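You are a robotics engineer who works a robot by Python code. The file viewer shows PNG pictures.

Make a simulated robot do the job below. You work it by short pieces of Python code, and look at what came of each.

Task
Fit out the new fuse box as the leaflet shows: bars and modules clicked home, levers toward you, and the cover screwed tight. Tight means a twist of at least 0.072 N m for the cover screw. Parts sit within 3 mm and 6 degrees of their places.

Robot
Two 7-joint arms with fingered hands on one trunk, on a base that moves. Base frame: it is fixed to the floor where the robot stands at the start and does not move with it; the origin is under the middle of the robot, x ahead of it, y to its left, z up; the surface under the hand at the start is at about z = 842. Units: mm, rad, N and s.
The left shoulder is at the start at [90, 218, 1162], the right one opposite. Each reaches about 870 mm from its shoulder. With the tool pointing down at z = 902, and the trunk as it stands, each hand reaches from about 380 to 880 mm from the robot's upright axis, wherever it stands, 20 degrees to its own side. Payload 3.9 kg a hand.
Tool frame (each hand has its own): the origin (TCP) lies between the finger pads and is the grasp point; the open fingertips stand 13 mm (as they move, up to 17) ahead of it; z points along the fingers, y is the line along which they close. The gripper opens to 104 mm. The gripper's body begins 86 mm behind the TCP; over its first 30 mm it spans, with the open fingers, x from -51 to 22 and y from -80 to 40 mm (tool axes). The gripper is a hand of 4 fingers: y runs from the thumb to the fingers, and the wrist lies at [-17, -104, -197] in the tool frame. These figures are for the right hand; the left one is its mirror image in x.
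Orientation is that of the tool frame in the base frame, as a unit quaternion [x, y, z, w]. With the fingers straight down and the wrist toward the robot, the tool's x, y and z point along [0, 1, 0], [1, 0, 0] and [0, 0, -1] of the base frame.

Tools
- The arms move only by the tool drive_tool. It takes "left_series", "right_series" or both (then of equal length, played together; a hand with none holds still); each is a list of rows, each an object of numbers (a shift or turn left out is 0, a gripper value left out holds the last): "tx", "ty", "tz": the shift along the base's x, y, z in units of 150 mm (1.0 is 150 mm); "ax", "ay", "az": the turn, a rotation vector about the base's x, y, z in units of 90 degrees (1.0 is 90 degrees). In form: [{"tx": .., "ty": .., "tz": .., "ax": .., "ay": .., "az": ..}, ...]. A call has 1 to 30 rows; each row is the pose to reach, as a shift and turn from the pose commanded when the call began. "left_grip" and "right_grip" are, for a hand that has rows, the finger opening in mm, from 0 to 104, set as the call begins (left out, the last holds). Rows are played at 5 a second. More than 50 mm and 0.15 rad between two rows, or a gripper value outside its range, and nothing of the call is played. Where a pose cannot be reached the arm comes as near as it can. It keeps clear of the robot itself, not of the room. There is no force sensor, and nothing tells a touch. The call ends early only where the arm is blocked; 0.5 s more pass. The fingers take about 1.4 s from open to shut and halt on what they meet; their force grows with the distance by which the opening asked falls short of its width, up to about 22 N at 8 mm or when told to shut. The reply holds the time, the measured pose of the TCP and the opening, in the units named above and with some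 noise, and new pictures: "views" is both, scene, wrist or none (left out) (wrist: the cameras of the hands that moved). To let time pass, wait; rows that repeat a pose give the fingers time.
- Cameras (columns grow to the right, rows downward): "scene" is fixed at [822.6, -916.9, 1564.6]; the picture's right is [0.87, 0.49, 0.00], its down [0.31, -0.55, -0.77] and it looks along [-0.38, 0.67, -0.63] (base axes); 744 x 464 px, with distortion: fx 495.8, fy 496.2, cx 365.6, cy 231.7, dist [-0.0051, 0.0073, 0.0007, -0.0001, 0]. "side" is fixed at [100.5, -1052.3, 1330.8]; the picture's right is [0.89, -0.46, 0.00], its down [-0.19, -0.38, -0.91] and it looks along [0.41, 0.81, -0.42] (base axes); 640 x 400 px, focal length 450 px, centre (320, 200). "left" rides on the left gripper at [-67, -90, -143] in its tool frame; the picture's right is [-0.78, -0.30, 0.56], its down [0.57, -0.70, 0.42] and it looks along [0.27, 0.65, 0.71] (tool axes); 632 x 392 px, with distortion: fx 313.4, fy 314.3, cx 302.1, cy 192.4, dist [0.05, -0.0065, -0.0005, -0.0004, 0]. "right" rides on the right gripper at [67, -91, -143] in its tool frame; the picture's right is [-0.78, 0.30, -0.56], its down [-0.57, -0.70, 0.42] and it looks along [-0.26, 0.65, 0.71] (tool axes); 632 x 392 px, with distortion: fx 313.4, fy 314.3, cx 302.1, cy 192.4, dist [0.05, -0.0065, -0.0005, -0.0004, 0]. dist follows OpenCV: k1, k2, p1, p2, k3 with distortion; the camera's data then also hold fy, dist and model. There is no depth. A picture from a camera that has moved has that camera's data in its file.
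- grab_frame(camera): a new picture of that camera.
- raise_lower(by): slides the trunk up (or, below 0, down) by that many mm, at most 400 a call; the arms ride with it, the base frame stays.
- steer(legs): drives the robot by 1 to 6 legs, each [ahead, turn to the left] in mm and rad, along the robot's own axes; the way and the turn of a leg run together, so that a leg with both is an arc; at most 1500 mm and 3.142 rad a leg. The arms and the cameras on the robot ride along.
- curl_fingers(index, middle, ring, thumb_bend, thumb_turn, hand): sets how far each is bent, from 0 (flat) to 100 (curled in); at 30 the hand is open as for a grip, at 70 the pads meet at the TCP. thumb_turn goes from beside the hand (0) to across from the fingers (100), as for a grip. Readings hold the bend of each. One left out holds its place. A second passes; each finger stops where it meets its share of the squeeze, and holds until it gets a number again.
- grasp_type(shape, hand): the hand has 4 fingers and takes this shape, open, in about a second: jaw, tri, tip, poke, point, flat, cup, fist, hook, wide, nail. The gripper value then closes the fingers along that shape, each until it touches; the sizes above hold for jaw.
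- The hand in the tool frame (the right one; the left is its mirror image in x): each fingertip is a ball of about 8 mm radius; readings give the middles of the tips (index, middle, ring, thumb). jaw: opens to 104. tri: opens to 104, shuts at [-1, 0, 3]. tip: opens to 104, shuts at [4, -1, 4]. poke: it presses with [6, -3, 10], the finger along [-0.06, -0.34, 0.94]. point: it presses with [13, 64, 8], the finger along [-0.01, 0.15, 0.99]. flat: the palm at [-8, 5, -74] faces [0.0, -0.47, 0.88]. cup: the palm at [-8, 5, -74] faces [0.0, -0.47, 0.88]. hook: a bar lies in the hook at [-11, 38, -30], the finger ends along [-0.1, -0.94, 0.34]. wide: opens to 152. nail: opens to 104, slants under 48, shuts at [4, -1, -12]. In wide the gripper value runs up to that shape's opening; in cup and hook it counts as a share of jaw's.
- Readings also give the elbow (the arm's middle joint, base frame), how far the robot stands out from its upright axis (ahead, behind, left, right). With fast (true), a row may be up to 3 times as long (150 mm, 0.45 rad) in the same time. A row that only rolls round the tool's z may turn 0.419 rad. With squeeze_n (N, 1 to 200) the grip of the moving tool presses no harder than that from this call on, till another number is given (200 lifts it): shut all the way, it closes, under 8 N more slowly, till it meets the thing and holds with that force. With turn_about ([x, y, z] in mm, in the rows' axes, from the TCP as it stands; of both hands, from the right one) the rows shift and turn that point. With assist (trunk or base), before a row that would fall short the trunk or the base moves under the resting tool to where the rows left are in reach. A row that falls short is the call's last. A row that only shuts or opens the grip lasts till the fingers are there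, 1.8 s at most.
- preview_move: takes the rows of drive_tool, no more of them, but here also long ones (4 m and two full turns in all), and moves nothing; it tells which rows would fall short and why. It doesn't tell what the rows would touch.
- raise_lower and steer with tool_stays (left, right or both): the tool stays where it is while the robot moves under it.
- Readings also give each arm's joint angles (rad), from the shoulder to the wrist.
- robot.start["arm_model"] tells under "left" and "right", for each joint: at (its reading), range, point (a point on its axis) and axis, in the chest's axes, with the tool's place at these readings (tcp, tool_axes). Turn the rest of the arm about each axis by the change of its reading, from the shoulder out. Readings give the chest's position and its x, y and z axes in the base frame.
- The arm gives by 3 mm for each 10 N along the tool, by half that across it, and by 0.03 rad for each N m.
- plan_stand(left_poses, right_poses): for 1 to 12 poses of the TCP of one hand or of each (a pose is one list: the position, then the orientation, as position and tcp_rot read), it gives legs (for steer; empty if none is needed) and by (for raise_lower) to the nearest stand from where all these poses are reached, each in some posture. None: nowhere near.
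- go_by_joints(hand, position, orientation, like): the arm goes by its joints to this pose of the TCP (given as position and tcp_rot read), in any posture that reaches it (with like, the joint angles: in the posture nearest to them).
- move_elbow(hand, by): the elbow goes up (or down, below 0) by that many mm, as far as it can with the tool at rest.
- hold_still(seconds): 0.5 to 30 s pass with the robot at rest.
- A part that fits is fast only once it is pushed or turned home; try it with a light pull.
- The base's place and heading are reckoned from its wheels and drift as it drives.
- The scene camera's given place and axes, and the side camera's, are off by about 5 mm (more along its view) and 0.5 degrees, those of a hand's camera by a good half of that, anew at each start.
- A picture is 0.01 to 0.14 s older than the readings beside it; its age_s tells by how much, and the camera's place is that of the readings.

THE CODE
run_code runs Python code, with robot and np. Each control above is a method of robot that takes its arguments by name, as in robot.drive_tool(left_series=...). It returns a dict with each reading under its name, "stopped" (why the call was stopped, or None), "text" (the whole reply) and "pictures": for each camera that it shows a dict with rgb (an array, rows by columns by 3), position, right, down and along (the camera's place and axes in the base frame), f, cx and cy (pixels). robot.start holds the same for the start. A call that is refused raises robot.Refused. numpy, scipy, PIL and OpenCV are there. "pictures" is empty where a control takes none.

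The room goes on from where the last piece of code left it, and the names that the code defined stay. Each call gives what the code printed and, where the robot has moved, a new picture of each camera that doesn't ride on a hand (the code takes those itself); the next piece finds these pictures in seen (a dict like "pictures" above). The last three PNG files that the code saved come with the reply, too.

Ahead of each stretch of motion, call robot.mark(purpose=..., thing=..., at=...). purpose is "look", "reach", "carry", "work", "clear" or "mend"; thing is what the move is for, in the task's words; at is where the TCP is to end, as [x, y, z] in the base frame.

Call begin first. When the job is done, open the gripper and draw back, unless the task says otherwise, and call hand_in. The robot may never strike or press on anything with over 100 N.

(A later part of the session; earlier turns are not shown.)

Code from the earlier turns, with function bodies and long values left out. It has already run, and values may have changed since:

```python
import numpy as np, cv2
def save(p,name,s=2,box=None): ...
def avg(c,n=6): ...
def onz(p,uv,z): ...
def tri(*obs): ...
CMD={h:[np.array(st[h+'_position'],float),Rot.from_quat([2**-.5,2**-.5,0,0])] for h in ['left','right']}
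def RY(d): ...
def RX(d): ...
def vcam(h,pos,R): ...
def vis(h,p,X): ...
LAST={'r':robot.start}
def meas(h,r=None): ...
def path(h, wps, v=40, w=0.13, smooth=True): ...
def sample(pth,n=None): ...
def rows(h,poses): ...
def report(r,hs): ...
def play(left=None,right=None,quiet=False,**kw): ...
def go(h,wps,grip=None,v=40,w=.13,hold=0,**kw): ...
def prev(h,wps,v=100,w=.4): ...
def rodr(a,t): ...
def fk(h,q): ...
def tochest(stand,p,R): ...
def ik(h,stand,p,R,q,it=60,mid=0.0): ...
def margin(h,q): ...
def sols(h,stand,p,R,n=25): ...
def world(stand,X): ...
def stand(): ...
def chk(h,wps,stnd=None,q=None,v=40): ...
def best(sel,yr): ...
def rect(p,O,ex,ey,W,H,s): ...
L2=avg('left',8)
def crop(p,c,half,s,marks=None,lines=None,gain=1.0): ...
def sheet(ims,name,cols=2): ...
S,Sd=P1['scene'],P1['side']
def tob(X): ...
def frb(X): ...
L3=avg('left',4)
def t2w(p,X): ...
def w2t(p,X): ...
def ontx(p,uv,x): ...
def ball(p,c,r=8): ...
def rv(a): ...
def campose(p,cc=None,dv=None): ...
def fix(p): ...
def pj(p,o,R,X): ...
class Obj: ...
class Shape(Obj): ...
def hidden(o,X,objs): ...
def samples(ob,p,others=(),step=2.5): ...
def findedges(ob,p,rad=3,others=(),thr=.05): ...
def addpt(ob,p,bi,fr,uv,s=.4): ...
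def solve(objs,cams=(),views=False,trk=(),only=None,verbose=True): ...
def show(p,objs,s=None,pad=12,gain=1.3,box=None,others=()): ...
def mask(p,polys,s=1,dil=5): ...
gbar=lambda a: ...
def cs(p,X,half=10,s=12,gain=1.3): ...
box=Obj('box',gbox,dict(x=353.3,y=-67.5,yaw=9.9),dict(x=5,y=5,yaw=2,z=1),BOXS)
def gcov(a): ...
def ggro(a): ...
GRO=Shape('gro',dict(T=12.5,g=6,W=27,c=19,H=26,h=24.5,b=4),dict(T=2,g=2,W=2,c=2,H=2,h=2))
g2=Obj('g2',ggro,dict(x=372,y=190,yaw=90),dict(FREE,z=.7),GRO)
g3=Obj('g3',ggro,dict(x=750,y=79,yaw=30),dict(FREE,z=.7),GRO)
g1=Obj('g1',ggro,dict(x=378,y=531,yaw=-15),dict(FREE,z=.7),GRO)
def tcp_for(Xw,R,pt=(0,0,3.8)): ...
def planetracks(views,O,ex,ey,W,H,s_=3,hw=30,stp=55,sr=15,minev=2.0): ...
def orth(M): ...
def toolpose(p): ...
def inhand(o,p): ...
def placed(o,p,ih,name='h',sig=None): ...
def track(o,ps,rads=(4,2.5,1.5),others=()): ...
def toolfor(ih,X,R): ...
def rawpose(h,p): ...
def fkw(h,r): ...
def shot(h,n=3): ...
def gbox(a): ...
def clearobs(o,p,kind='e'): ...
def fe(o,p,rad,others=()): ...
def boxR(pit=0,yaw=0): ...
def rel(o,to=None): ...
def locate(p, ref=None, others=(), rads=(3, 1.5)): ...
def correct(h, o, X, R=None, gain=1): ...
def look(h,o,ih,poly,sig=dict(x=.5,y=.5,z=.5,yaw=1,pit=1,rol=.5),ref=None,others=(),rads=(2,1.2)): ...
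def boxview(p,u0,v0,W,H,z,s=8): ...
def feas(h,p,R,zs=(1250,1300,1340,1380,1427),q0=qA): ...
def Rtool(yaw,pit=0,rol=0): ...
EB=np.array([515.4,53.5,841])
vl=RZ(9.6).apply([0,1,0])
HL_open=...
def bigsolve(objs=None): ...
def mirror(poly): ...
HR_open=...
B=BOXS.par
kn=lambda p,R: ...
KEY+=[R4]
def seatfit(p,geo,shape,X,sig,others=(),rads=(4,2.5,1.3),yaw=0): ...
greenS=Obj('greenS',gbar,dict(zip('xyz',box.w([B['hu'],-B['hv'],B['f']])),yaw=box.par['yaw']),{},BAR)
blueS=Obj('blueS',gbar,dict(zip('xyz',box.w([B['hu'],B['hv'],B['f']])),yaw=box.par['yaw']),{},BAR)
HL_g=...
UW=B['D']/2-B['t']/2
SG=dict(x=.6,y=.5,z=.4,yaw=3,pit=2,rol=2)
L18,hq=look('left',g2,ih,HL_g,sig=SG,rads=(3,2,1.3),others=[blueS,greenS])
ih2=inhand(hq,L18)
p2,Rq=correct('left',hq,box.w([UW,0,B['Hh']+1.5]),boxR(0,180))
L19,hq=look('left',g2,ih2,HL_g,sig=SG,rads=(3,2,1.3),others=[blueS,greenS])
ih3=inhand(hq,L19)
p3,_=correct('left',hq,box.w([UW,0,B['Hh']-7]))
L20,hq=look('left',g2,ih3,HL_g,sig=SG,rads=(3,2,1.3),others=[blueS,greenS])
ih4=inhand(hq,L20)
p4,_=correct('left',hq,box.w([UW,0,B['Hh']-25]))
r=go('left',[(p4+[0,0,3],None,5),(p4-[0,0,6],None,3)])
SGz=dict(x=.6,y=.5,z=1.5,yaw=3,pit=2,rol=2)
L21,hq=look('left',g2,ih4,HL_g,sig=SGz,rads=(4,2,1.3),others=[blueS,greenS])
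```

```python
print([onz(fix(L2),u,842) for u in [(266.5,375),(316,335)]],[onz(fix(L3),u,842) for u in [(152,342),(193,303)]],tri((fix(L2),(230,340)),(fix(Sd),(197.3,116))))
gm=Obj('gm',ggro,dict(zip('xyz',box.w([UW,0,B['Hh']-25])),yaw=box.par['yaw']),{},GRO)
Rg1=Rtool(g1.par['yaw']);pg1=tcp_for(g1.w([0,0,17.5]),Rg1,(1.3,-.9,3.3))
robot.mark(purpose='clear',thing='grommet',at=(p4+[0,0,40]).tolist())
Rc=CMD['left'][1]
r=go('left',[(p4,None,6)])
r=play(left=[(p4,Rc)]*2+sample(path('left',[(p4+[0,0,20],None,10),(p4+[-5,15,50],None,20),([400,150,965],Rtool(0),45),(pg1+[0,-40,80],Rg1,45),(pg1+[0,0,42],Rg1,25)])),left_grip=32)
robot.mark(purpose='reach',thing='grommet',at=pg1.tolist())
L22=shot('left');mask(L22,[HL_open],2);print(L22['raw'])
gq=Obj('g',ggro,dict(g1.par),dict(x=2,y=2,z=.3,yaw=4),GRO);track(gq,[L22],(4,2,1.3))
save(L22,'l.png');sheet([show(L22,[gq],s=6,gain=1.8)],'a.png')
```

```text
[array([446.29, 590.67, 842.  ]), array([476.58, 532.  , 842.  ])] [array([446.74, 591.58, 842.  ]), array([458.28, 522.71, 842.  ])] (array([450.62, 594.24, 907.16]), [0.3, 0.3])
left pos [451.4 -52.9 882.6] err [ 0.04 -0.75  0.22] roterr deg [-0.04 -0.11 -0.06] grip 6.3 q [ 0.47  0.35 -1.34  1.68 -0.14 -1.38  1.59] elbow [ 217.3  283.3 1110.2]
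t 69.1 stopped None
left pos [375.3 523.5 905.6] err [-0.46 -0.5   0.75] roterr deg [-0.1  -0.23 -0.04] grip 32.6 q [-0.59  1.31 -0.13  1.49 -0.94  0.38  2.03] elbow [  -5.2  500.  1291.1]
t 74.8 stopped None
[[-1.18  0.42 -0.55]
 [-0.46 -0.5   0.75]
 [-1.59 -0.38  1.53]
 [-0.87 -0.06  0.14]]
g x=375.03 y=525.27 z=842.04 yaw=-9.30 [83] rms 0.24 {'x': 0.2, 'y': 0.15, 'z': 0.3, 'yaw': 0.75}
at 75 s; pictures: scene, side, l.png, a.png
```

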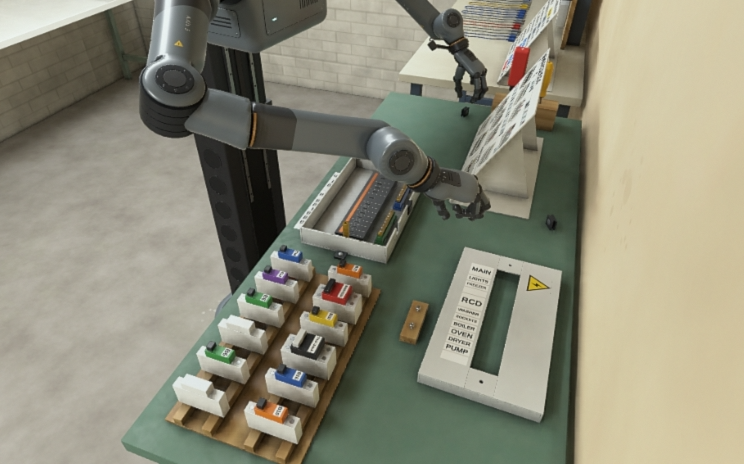

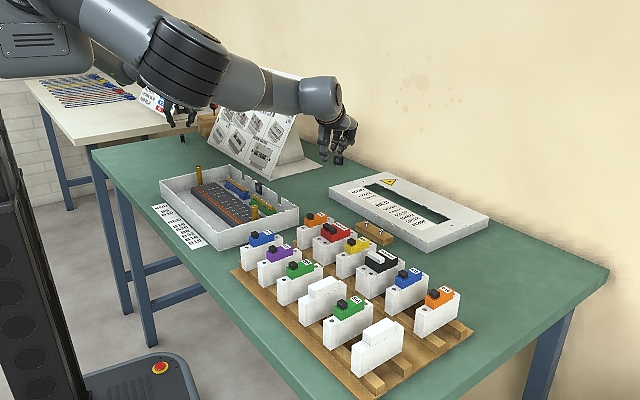

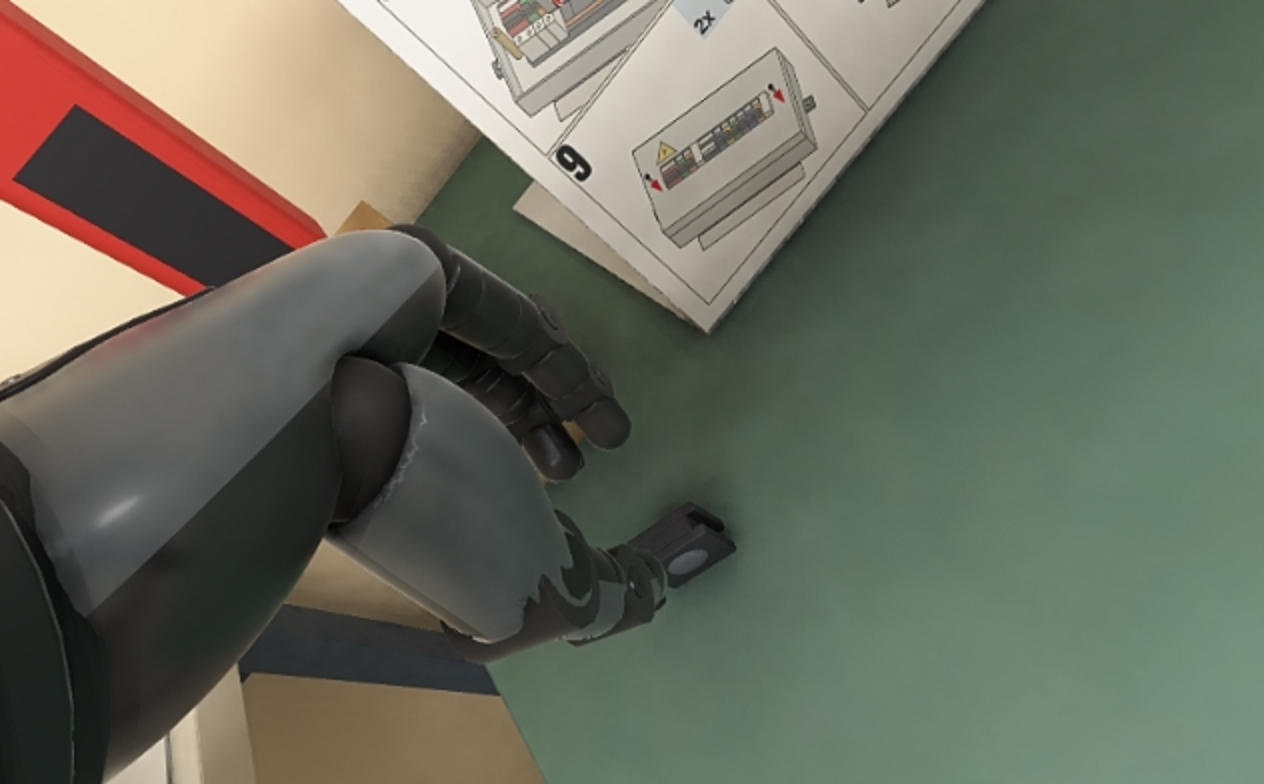

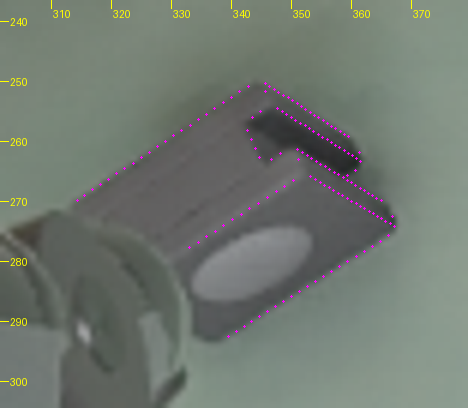

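```python
Rg1=Rtool(gq.par['yaw']);pg1=tcp_for(gq.w([0,0,17.5]),Rg1,(1.3,-.9,3.3))+[.5,0,0]
r=go('left',[(pg1,Rg1,13)]);r=go('left',[(pg1,None)],grip=0);print(r['left_fingertips'])
L23=shot('left');mask(L23,[HL_g],2,3)
h=placed(gq,L23,inhand(gq,L23),sig=dict(x=1,y=1,z=.5,yaw=3,pit=4,rol=3));track(h,[L23],(4,2,1.3));ih=inhand(h,L23);print(ih[0])
im1=show(L23,[h],s=6,box=(270,210,370,300),gain=1.8)
ph,Rh=toolfor(ih,box.w([UW,B['nv'],B['Hh']+5]),boxR(0))
ph=ph+[1,.8,0]
w=[(pg1+[0,0,25],None,13),(pg1+[-3,-40,75],None,30),([395,200,945],Rtool(2),45),(ph+[-10,35,22],Rh,40),(ph,Rh,14)]
chk('left',w)
robot.mark(purpose='carry',thing='grommet',at=ph.tolist())
r=go('left',w);print(r['left_fingertips'])
INB=[blueS,greenS,gm]
L24,hq=look('left',g2,ih,HL_g,sig=SG,rads=(3,2,1.3),others=INB)
sheet([im1,show(L24,[box,hq],s=6,box=(270,210,390,310),gain=1.6,others=INB)],'a.png')
```

```text
left pos [375.2 523.5 861.9] err [-1.01 -0.34 -0.94] roterr deg [-0.17 -0.15  0.13] grip 32.6 q [-0.48  1.2  -0.23  1.38 -0.96  0.37  1.97] elbow [   3.4  487.4 1256.3]
t 75.9 stopped None
left pos [374.9 523.4 861.9] err [-1.31 -0.44 -0.94] roterr deg [-0.09 -0.07  0.13] grip 8.7 q [-0.48  1.2  -0.23  1.38 -0.96  0.36  1.97] elbow [   3.4  487.4 1256.3]
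t 77.4 stopped None
[[-8.2, 10.3, 3.8], [11.1, 10.6, 2.9], [30.0, -6.6, -54.6], [0.8, -13.9, 3.1]]
h x=374.20 y=526.12 z=842.00 yaw=-11.04 pit=-0.36 rol=-0.17 [71] rms 0.25 {'x': 0.4, 'y': 0.25, 'z': 0.47, 'yaw': 1.06, 'pit': 0.84, 'rol': 0.86}
[ 2.86 -1.5  20.87]
left min margin 0.18 q [ 0.24  0.48 -1.13  1.92 -0.22 -1.48  1.45] elbow [ 157.  328. 1100.]
left pos [437.   33.3 911.5] err [-0.25 -1.23 -0.59] roterr deg [-0.32  0.05 -0.23] grip 6.7 q [ 0.4   0.58 -1.27  1.95 -0.1  -1.5   1.61] elbow [ 197.8  347.3 1128.5]
t 81.5 stopped None
[[-8.2, 10.3, 3.8], [11.1, 10.6, 2.9], [30.1, -5.0, -64.0], [0.7, -13.4, 2.5]]
view [-0.76 -0.11 -1.1   0.08 -0.07  0.03] rms 0.36 448
h x=433.59 y=35.71 z=890.87 yaw=9.43 pit=2.07 rol=0.39 [66] rms 0.29 {'x': 0.36, 'y': 0.3, 'z': 0.38, 'yaw': 1.01, 'pit': 0.97, 'rol': 0.74}
rel [97.25 89.52 48.15] [-0.32  2.07  0.39] tool-cmd [-1.91 -1.56 -0.55]
at 82 s; pictures: scene, side, a.png
```

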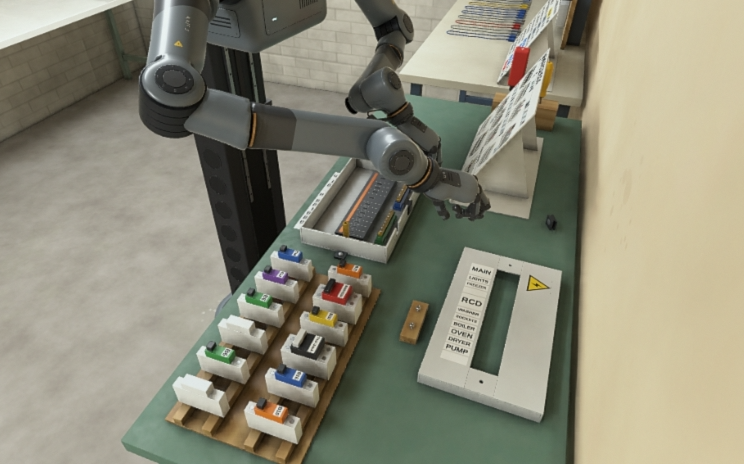

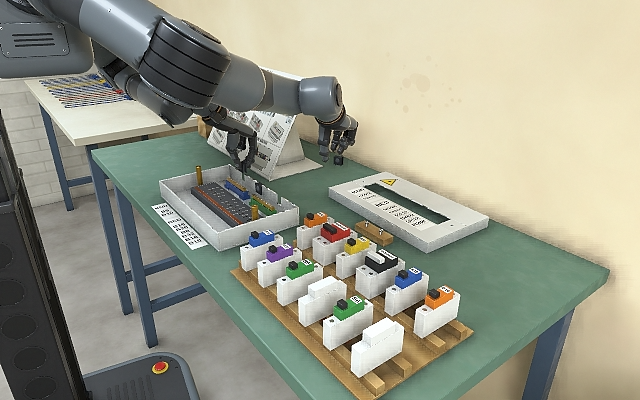

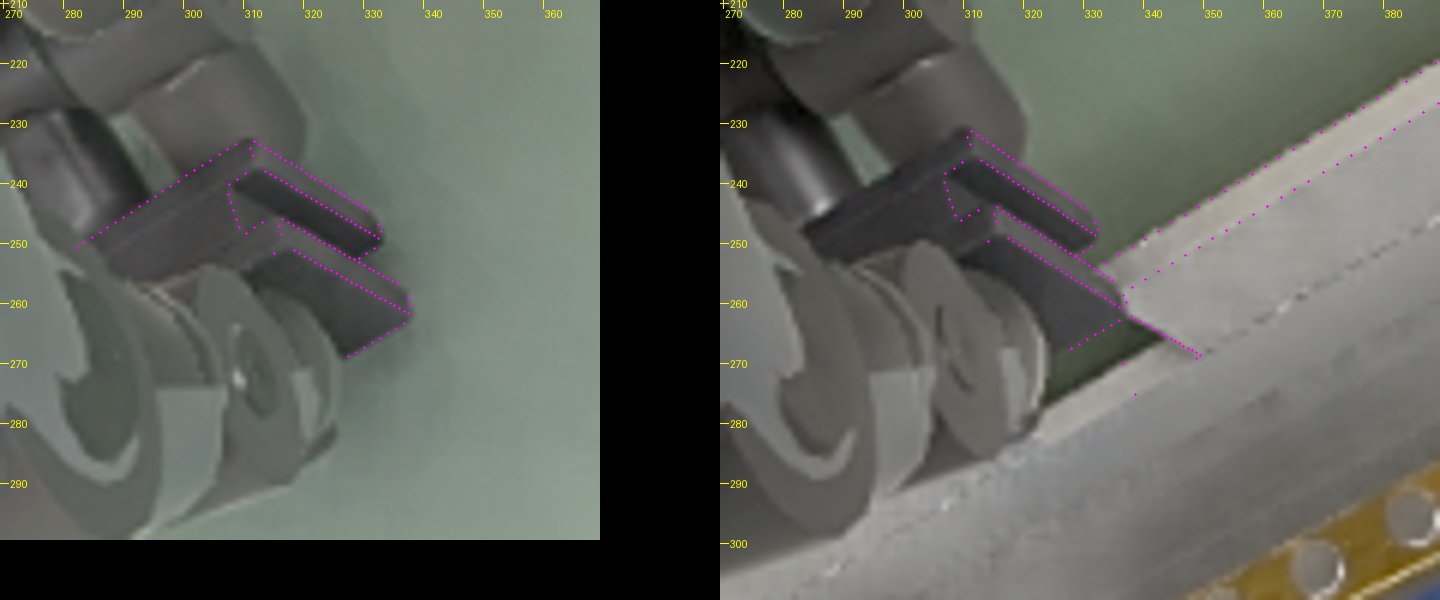

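```python
def grommet_in(h,hq,pv,v,poly,yaw=0,others=()):
    ih_=inhand(hq,pv)
    p3,R3=correct(h,hq,box.w([UW,v,B['Hh']-7]),boxR(0,yaw))
    r=go(h,[(p3+[0,0,9],R3,2,.02),(p3,R3,2.3)])
    pv,hq=look(h,g2,ih_,poly,sig=SGz,rads=(3,2,1.3),others=others);t,e=rel(hq)
    im=[show(pv,[box,hq],s=6,box=(240,205,370,310) if h=='right' else (270,210,390,310),gain=1.6,others=others)]
    if t[2]<B['Hh']-5.8 and abs(t[0]-UW)<1.2:
        ih_=inhand(hq,pv);p4,_=correct(h,hq,box.w([UW,v,B['Hh']-25]))
        robot.mark(purpose='work',thing='grommet',at=(p4-[0,0,6]).tolist())
        r=go(h,[(p4+[0,0,3],None,5),(p4-[0,0,6],None,3)])
        pv,hq=look(h,g2,ih_,poly,sig=SGz,rads=(4,2,1.3),others=others)
        im.append(show(pv,[box,hq],s=6,box=(240,205,370,310) if h=='right' else (270,210,390,310),gain=1.6,others=others))
    sheet(im,'a.png');return pv,hq
L25,hq=grommet_in('left',hq,L24,B['nv'],HL_g,0,INB)
```

```text
left pos [435.5  34.2 901.1] err [-1.47 -0.89  0.52] roterr deg [0.17 0.16 0.02] grip 6.7 q [ 0.38  0.57 -1.29  1.92 -0.16 -1.47  1.65] elbow [ 193.3  348.7 1123.8]
t 83.0 stopped None
view [-0.23 -0.03  0.6  -0.02  0.02  0.  ] rms 0.37 463
h x=434.08 y=36.87 z=880.25 yaw=9.54 pit=1.52 rol=0.59 [63] rms 0.30 {'x': 0.43, 'y': 0.36, 'z': 0.97, 'yaw': 1.06, 'pit': 1.28, 'rol': 0.88}
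rel [97.93 90.57 37.53] [-0.21  1.52  0.59] tool-cmd [-1.53 -1.1   0.68]
left pos [437.   33.2 880.5] err [ 0.02 -1.26  4.94] roterr deg [ 0.05 -0.18 -0.22] grip 6.8 q [ 0.38  0.56 -1.32  1.85 -0.18 -1.42  1.68] elbow [ 189.5  344.4 1121.9]
t 84.7 stopped None
view [-1.3   0.51  0.21 -0.03  0.03  0.09] rms 0.39 502
h x=434.59 y=36.24 z=860.44 yaw=10.19 pit=0.60 rol=-0.13 [36] rms 0.31 {'x': 0.44, 'y': 0.38, 'z': 0.87, 'yaw': 1.64, 'pit': 1.04, 'rol': 0.84}
rel [98.32 89.87 17.72] [ 0.44  0.6  -0.13] tool-cmd [-1.52 -1.    5.14]
at 85 s; pictures: scene, side, a.png
```

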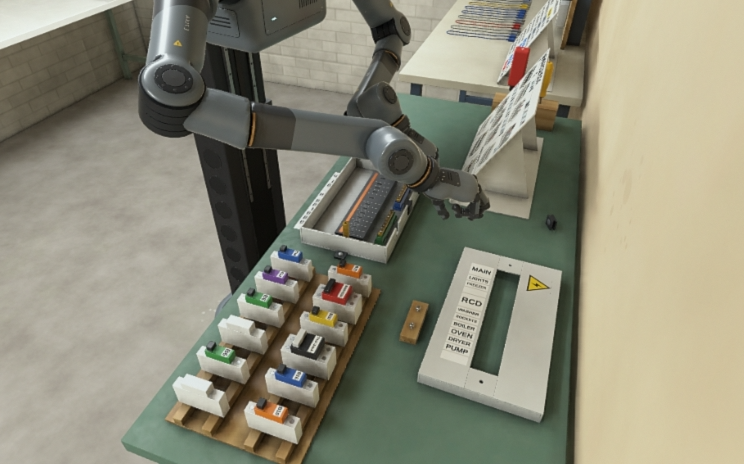

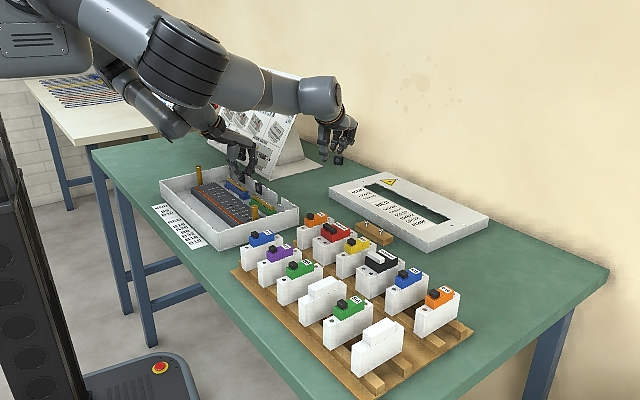

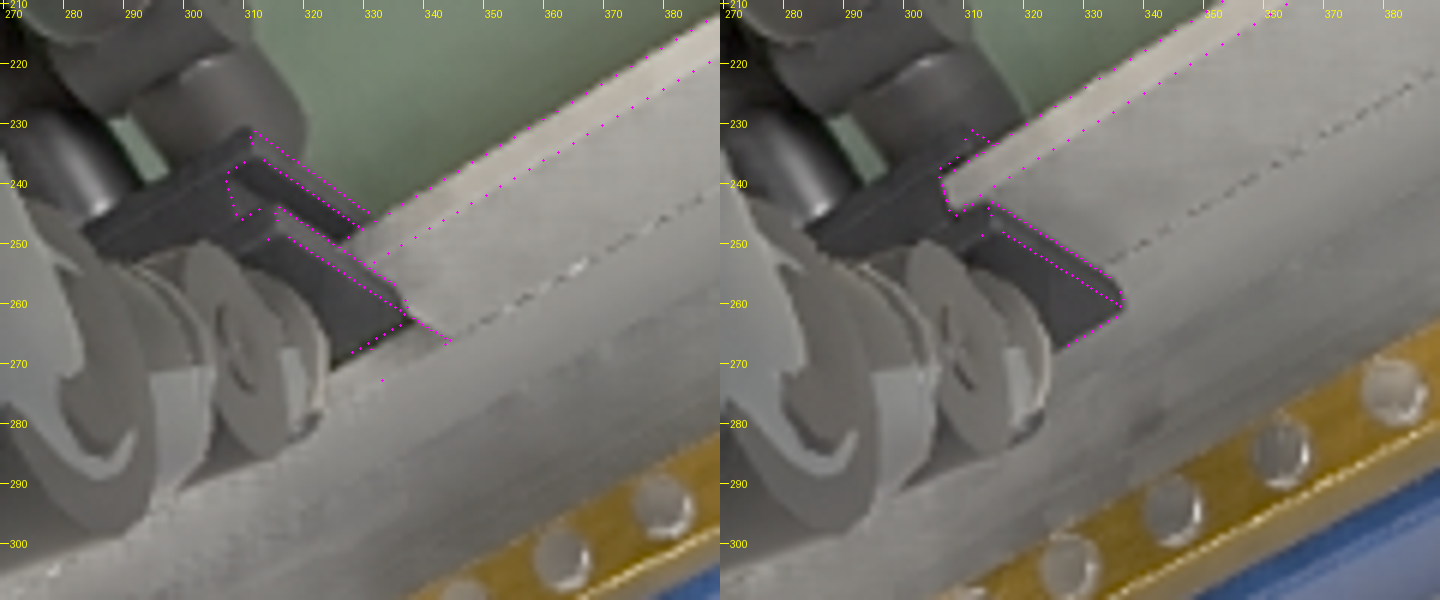

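```python
gl=Obj('gl',ggro,dict(zip('xyz',box.w([UW,B['nv'],B['Hh']-25])),yaw=box.par['yaw']),{},GRO);INB=[blueS,greenS,gm,gl]
ql=np.array(LAST['r']['left_joint angles'])
for p,R in [([370,250,915],Rtool(-20,0)),([400,200,915],Rtool(-30,0)),([400,200,915],Rtool(-50,0)),([400,200,915],Rtool(-50,-20)),([400,200,915],Rtool(-70,-20)),([380,300,915],Rtool(-40,-20)),([380,400,915],Rtool(-20,-10)),([420,150,915],Rtool(-50,-30))]:
    print(p,feas('left',p,R,(1170,1200,1250,1357),ql))
for pit,rol in[(-10,16),(-12,16),(-14,16),(-14,14),(-16,14)]:
    R=Rtool(33.6,pit,rol);p=np.array([752.3,82,862]);cam=p+R.apply([67,-90,-143])
    print(pit,rol,feas('right',p,R,(1170,1190,1210,1230,1250)),round(-(cam-EB)@vl))
```

```text
[370, 250, 915]   --    --    --   0.29
[400, 200, 915]   --    --    --   0.31
[400, 200, 915]   --    --   0.03  0.34
[400, 200, 915]  0.26  0.27  0.35  0.65
[400, 200, 915]  0.30  0.37  0.47  0.78
[380, 300, 915]  0.02   --    --   0.57
[380, 400, 915]  0.18  0.20   --   0.48
[420, 150, 915]  0.25  0.31  0.43  0.76
-10 16  0.61  0.55  0.33   --    --  36
-12 16  0.64  0.59  0.52   --    --  38
-14 16  0.67  0.62  0.56  0.33   --  39
-14 14  0.68  0.64  0.59  0.51   --  34
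-16 14  0.70  0.67  0.62  0.55   --  36
at 85 s; pictures: none, as the robot has not moved
```

```python
p4=CMD['left'][0]+[0,0,5.5];Rc=CMD['left'][1];park=(np.array([390,215,930.]),Rtool(-58,-20))
robot.mark(purpose='clear',thing='grommet',at=park[0].tolist())
r=go('left',[(p4,None,6)],quiet=True)
r=play(left=[(p4,Rc)]*2+sample(path('left',[(p4+[0,0,22],None,11),(p4+[-8,25,52],Rtool(0,-4),20),(*park,35)])),left_grip=32)
R3g=Rtool(g3.par['yaw'],-12,16);pg3=tcp_for(g3.w([0,0,16.5]),R3g,(-1.3,-.9,3.3))
robot.mark(purpose='reach',thing='grommet',at=pg3.tolist())
r=robot.raise_lower(by=-155,tool_stays='both');LAST['r']=r;report(r,['left','right'])
w=[(pg3+[-40,-60,65],R3g,35),(pg3+[-4,-8,38],R3g,20)]
q=chk('right',w)
r=go('right',w)
R9=shot('right');mask(R9,[HR_open],2);print(R9['raw'])
gq=Obj('g',ggro,dict(g3.par),dict(x=2,y=2,z=.3,yaw=4),GRO);track(gq,[R9],(4,2,1.3))
save(R9,'r.png');sheet([show(R9,[gq],s=6,gain=1.8)],'a.png')
```

```text
left pos [389.2 214.8 931.2] err [-0.8 -0.2  1.2] roterr deg [-0.4   0.09 -0.08] grip 30.8 q [-0.26  1.22 -0.58  1.85 -0.71  0.43  1.3 ] elbow [  39.6  488.  1242.3]
t 89.8 stopped None
left pos [389.8 214.2 931.6] err [-0.2 -0.8  1.6] roterr deg [-0.2   0.19  0.15] grip 30.8 q [-0.64  1.58 -0.    2.2  -0.56  0.42  1.54] elbow [  32.3  510.5 1209.8]
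right pos [ 599.9 -150.4  977.2] err [-0.1 -0.4  2.2] roterr deg [-0.04  0.08  0.03] grip 31.3 q [ 0.77  1.28 -0.89  2.03  1.23 -0.65  0.53] elbow [ 223.2 -470.  1163.5]
t 92.7 stopped None
right min margin 0.57 q [ 1.17  0.29 -1.03  0.88  1.33 -0.6   0.1 ] elbow [ 361. -222. 1112.]
right pos [748.8  75.2 900.9] err [0.52 0.74 0.76] roterr deg [0.05 0.2  0.14] grip 31.3 q [ 1.18  0.3  -1.06  0.88  1.37 -0.59  0.1 ] elbow [ 361.1 -224.7 1117.7]
t 95.2 stopped None
[[-0.94  0.09  0.71]
 [ 0.52  0.74  0.76]
 [-0.49  1.39  1.24]
 [-0.25  0.34  0.94]]
g x=753.97 y=81.13 z=842.04 yaw=31.16 [79] rms 0.42 {'x': 0.32, 'y': 0.19, 'z': 0.3, 'yaw': 1.14}
at 95 s; pictures: scene, side, r.png, a.png
```

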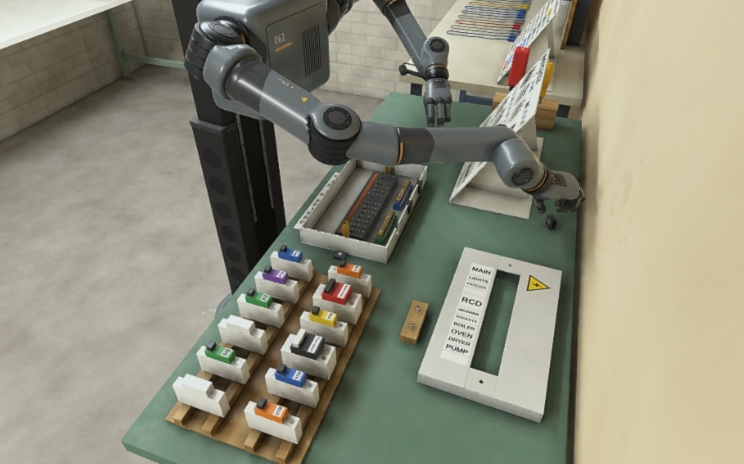

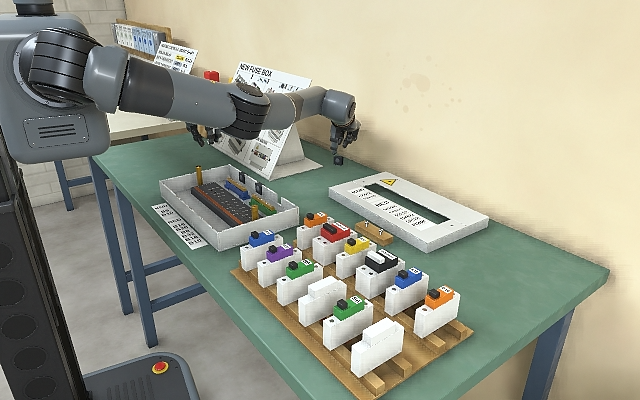

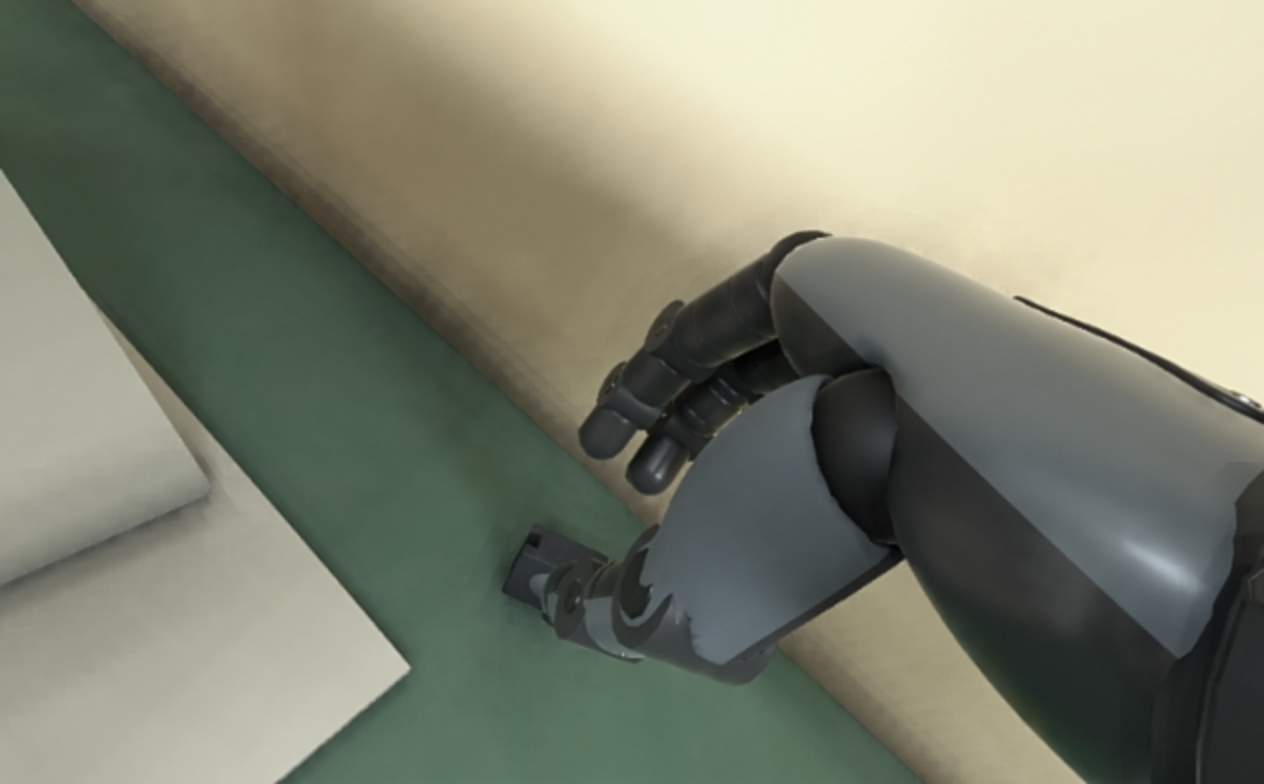

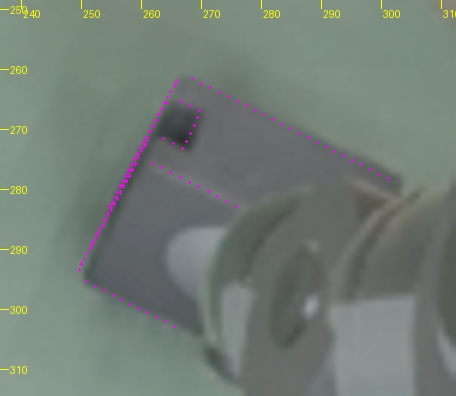

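```python
gq.par.update(x=753.4,y=81.5,yaw=33)
R3g=Rtool(33,-12,16);pg3=tcp_for(gq.w([0,0,15.3]),R3g,(-1.3,-.9,3.3))
r=go('right',[(pg3+[0,0,15],R3g,12),(pg3,R3g,8)])
R10=shot('right');HR_32=[(1264,420),(1020,295),(820,228),(680,298),(612,365),(578,440),(600,462),(650,495),(660,520),(610,562),(565,562),(538,600),(555,642),(640,665),(745,685),(900,565),(1030,784),(1264,784)];mask(R10,[HR_32],2,3)
gq=Obj('g',ggro,dict(gq.par),dict(x=2,y=2,z=.3,yaw=2),GRO);track(gq,[R10],(4,2,1.3));im0=show(R10,[gq],s=6,box=(240,205,340,300),gain=1.8)
r=go('right',[(pg3,None)],grip=0);print(r['right_fingertips'])
HR_g=[(1264,420),(1020,295),(820,228),(660,320),(605,385),(576,445),(590,468),(640,500),(660,500),(635,522),(590,518),(558,545),(555,582),(620,615),(735,660),(900,570),(1030,784),(1264,784)]
R11=shot('right');mask(R11,[HR_g],2,3)
h=placed(gq,R11,inhand(gq,R10),sig=dict(x=1,y=1,z=.5,yaw=3,pit=6,rol=3));track(h,[R11],(4,2,1.3));ih=inhand(h,R11);print(ih[0])
sheet([im0,show(R11,[h],s=6,box=(240,205,340,300),gain=1.8)],'a.png')
```

```text
right pos [753.2  81.7 860.3] err [-0.14 -0.16 -0.68] roterr deg [0.2  0.08 0.27] grip 31.3 q [ 1.19  0.16 -1.02  0.62  1.46 -0.55 -0.1 ] elbow [ 358.8 -183.8 1111.2]
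t 96.7 stopped None
g x=752.71 y=81.15 z=842.02 yaw=29.23 [90] rms 0.41 {'x': 0.31, 'y': 0.17, 'z': 0.29, 'yaw': 0.86}
right pos [753.   81.6 860.3] err [-0.34 -0.26 -0.68] roterr deg [0.2  0.08 0.27] grip 8.3 q [ 1.19  0.16 -1.02  0.62  1.46 -0.55 -0.1 ] elbow [ 358.8 -183.8 1111.2]
t 98.4 stopped None
[[8.0, 11.8, 4.2], [-10.5, 10.9, 4.6], [-29.7, -7.1, -59.6], [0.4, -11.9, 2.5]]
h x=753.76 y=81.57 z=841.16 yaw=26.72 pit=-2.49 rol=0.76 [65] rms 0.28 {'x': 0.5, 'y': 0.26, 'z': 0.47, 'yaw': 1.01, 'pit': 1.06, 'rol': 0.69}
[-5.43 -2.53 17.62]
at 98 s; pictures: scene, side, a.png
```

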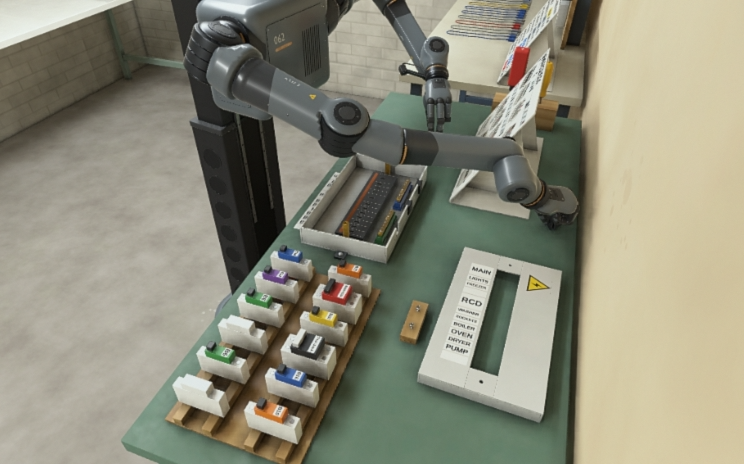

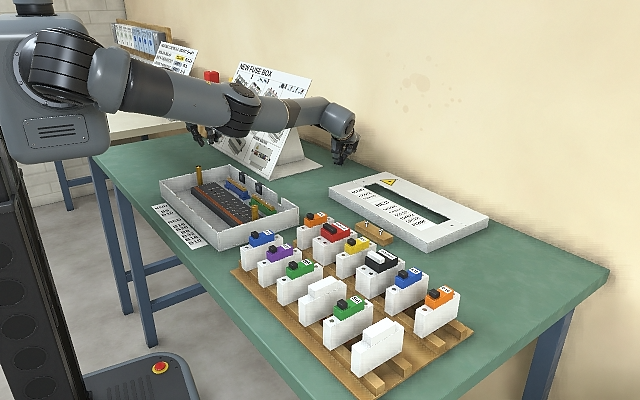

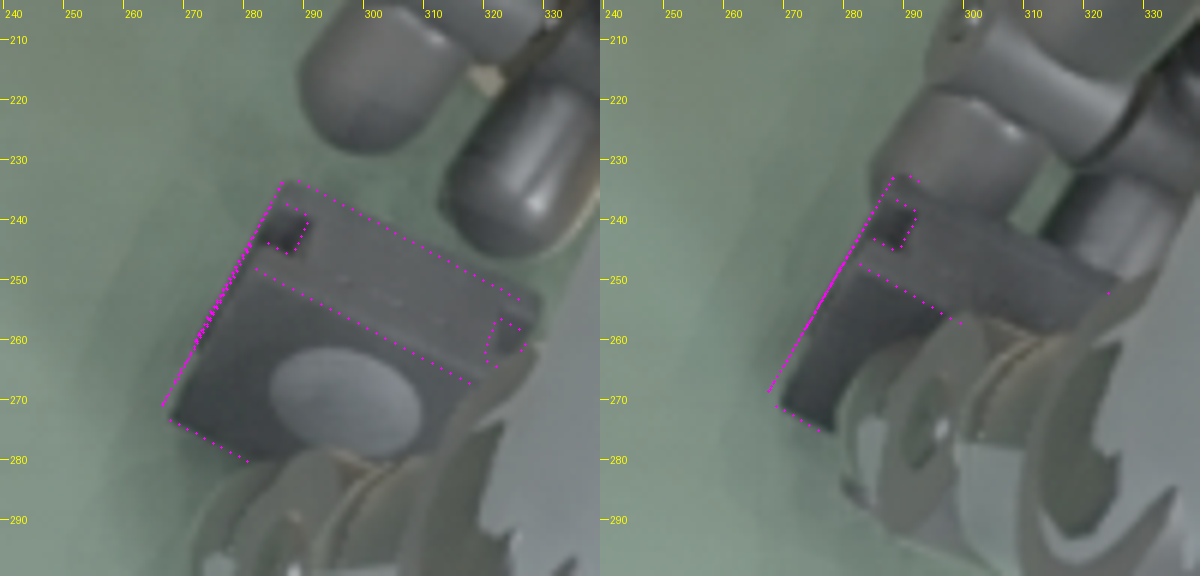

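```python
ph,Rh=toolfor(ih,box.w([UW,-B['nv'],B['Hh']+8]),boxR(0))
robot.mark(purpose='carry',thing='grommet',at=ph.tolist())
mid=np.array([590,-110,945.])
w=[(pg3+[-2,-4,20],None,10),(pg3+[-30,-55,60],None,30),(mid,Rtool(22,-11,16),45)]
chk('right',w);r=go('right',w)
r=robot.raise_lower(by=195,tool_stays='both');LAST['r']=r;report(r,['left','right'])
w=[(ph+[15,3,22],Rh,40),(ph,Rh,14)];chk('right',w);r=go('right',w);print(r['right_fingertips'])
R12,hq=look('right',g2,ih,HR_g,sig=dict(x=.7,y=.7,z=.6,yaw=4,pit=3,rol=2),rads=(3,2,1.3),others=INB)
S12,Sd12=avg('scene',4),avg('side',4);S12['hand']='scene';Sd12['hand']='side'
sheet([show(R12,[box,hq],s=8,box=(240,205,350,310),gain=1.6,others=INB),show(Sd12,[hq],s=16,pad=12),show(S12,[hq],s=16,pad=12)],'a.png')
```

```text
right min margin 0.46 q [ 0.63  1.13 -0.86  2.05  0.85 -0.7   0.82] elbow [ 223. -458. 1112.]
right pos [ 588.7 -110.3  943.9] err [-1.3 -0.3 -1.1] roterr deg [-0.06 -0.04 -0.13] grip 8.1 q [ 0.67  1.17 -0.92  2.06  0.83 -0.66  0.87] elbow [ 224.8 -461.1 1124.8]
t 100.8 stopped None
left pos [388.7 214.  930.6] err [-1.3 -1.   0.6] roterr deg [-0.2   0.19  0.15] grip 30.8 q [-0.23  1.11 -0.62  1.74 -0.73  0.46  1.24] elbow [  40.7  474.2 1255.2]
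right pos [ 587.9 -110.3  944.5] err [-2.1 -0.3 -0.5] roterr deg [-0.07 -0.07  0.02] grip 8.3 q [ 0.47  0.84 -1.04  1.62  0.54 -0.37  0.79] elbow [ 211.9 -409.2 1221.7]
t 104.2 stopped None
right min margin 0.58 q [-0.02  0.88 -0.83  1.9   0.11 -0.42  0.95] elbow [  86. -432. 1194.]
right pos [ 462.2 -141.1  911.6] err [-1.75 -0.34 -1.24] roterr deg [ 0.07 -0.26 -0.06] grip 8.3 q [-0.04  0.86 -0.81  1.9   0.12 -0.42  0.93] elbow [  78.7 -429.1 1189. ]
t 105.7 stopped None
[[8.1, 12.0, 3.1], [-10.5, 10.9, 4.6], [-30.4, -4.6, -64.1], [0.4, -11.9, 2.5]]
view [ 0.17  0.44 -0.56 -0.04 -0.03 -0.04] rms 0.26 400
h x=462.84 y=-141.27 z=891.58 yaw=9.18 pit=-1.07 rol=0.20 [60] rms 0.24 {'x': 0.49, 'y': 0.18, 'z': 0.54, 'yaw': 0.97, 'pit': 1.16, 'rol': 0.66}
rel [ 96.11 -89.86  48.86] [-0.57 -1.07  0.2 ] tool-cmd [-2.01  0.02 -2.73]
at 106 s; pictures: scene, side, a.png
```

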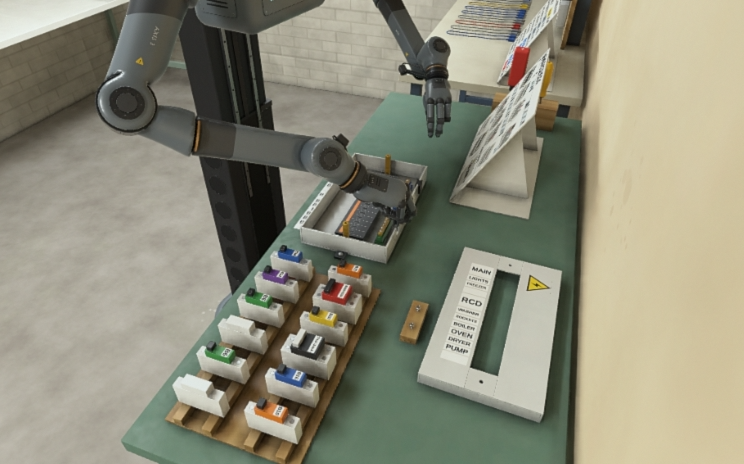

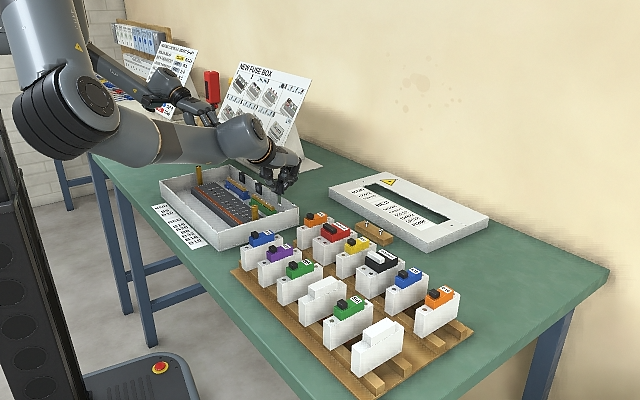

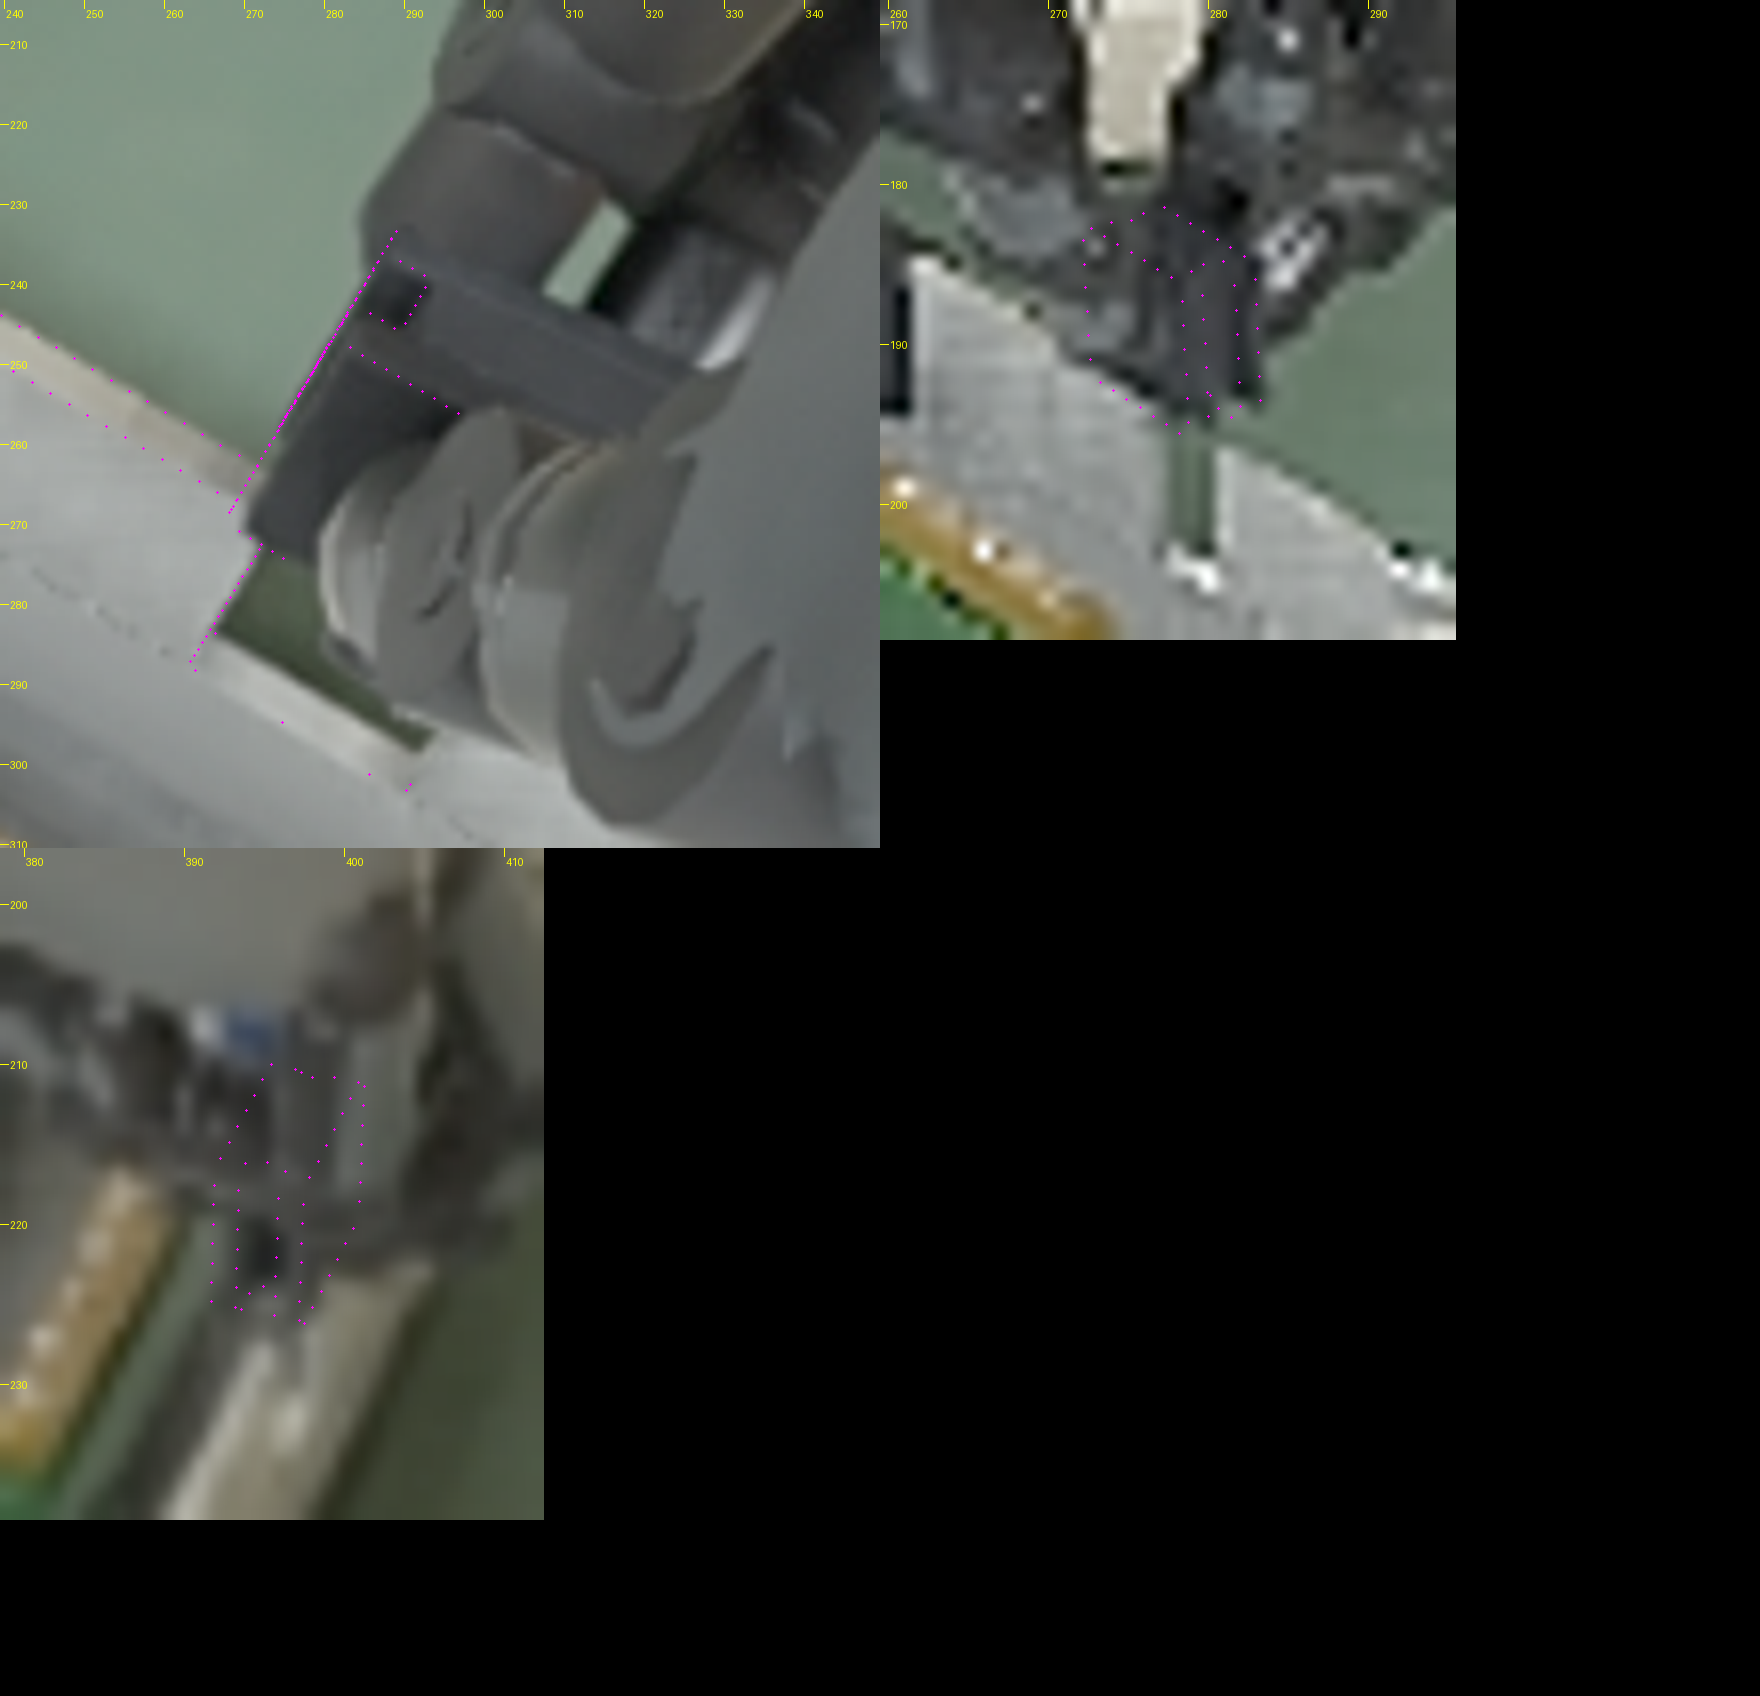

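```python
def resync(h,p,k=.8): CMD[h][0]=CMD[h][0]+k*(toolpose(p)[0]-CMD[h][0])
KEY+=[R12];resync('right',R12)
R13,hq=grommet_in('right',hq,R12,-B['nv'],HR_g,0,INB)
```

```text
right pos [ 465.2 -140.9  904.1] err [ 0.8  -0.48  5.78] roterr deg [ 0.08 -0.28 -0.  ] grip 9.0 q [ 0.    0.86 -0.84  1.87  0.15 -0.42  0.91] elbow [  91.2 -426.9 1192.3]
t 107.1 stopped None
view [-0.56  0.51 -1.05 -0.03  0.01 -0.05] rms 0.29 387
h x=465.55 y=-141.11 z=885.56 yaw=13.87 pit=0.44 rol=-3.03 [72] rms 0.50 {'x': 0.52, 'y': 0.16, 'z': 0.89, 'yaw': 0.88, 'pit': 1.14, 'rol': 0.56}
rel [ 98.81 -90.17  42.84] [ 4.11  0.44 -3.03] tool-cmd [0.03 1.13 4.56]
at 107 s; pictures: scene, side, a.png
```

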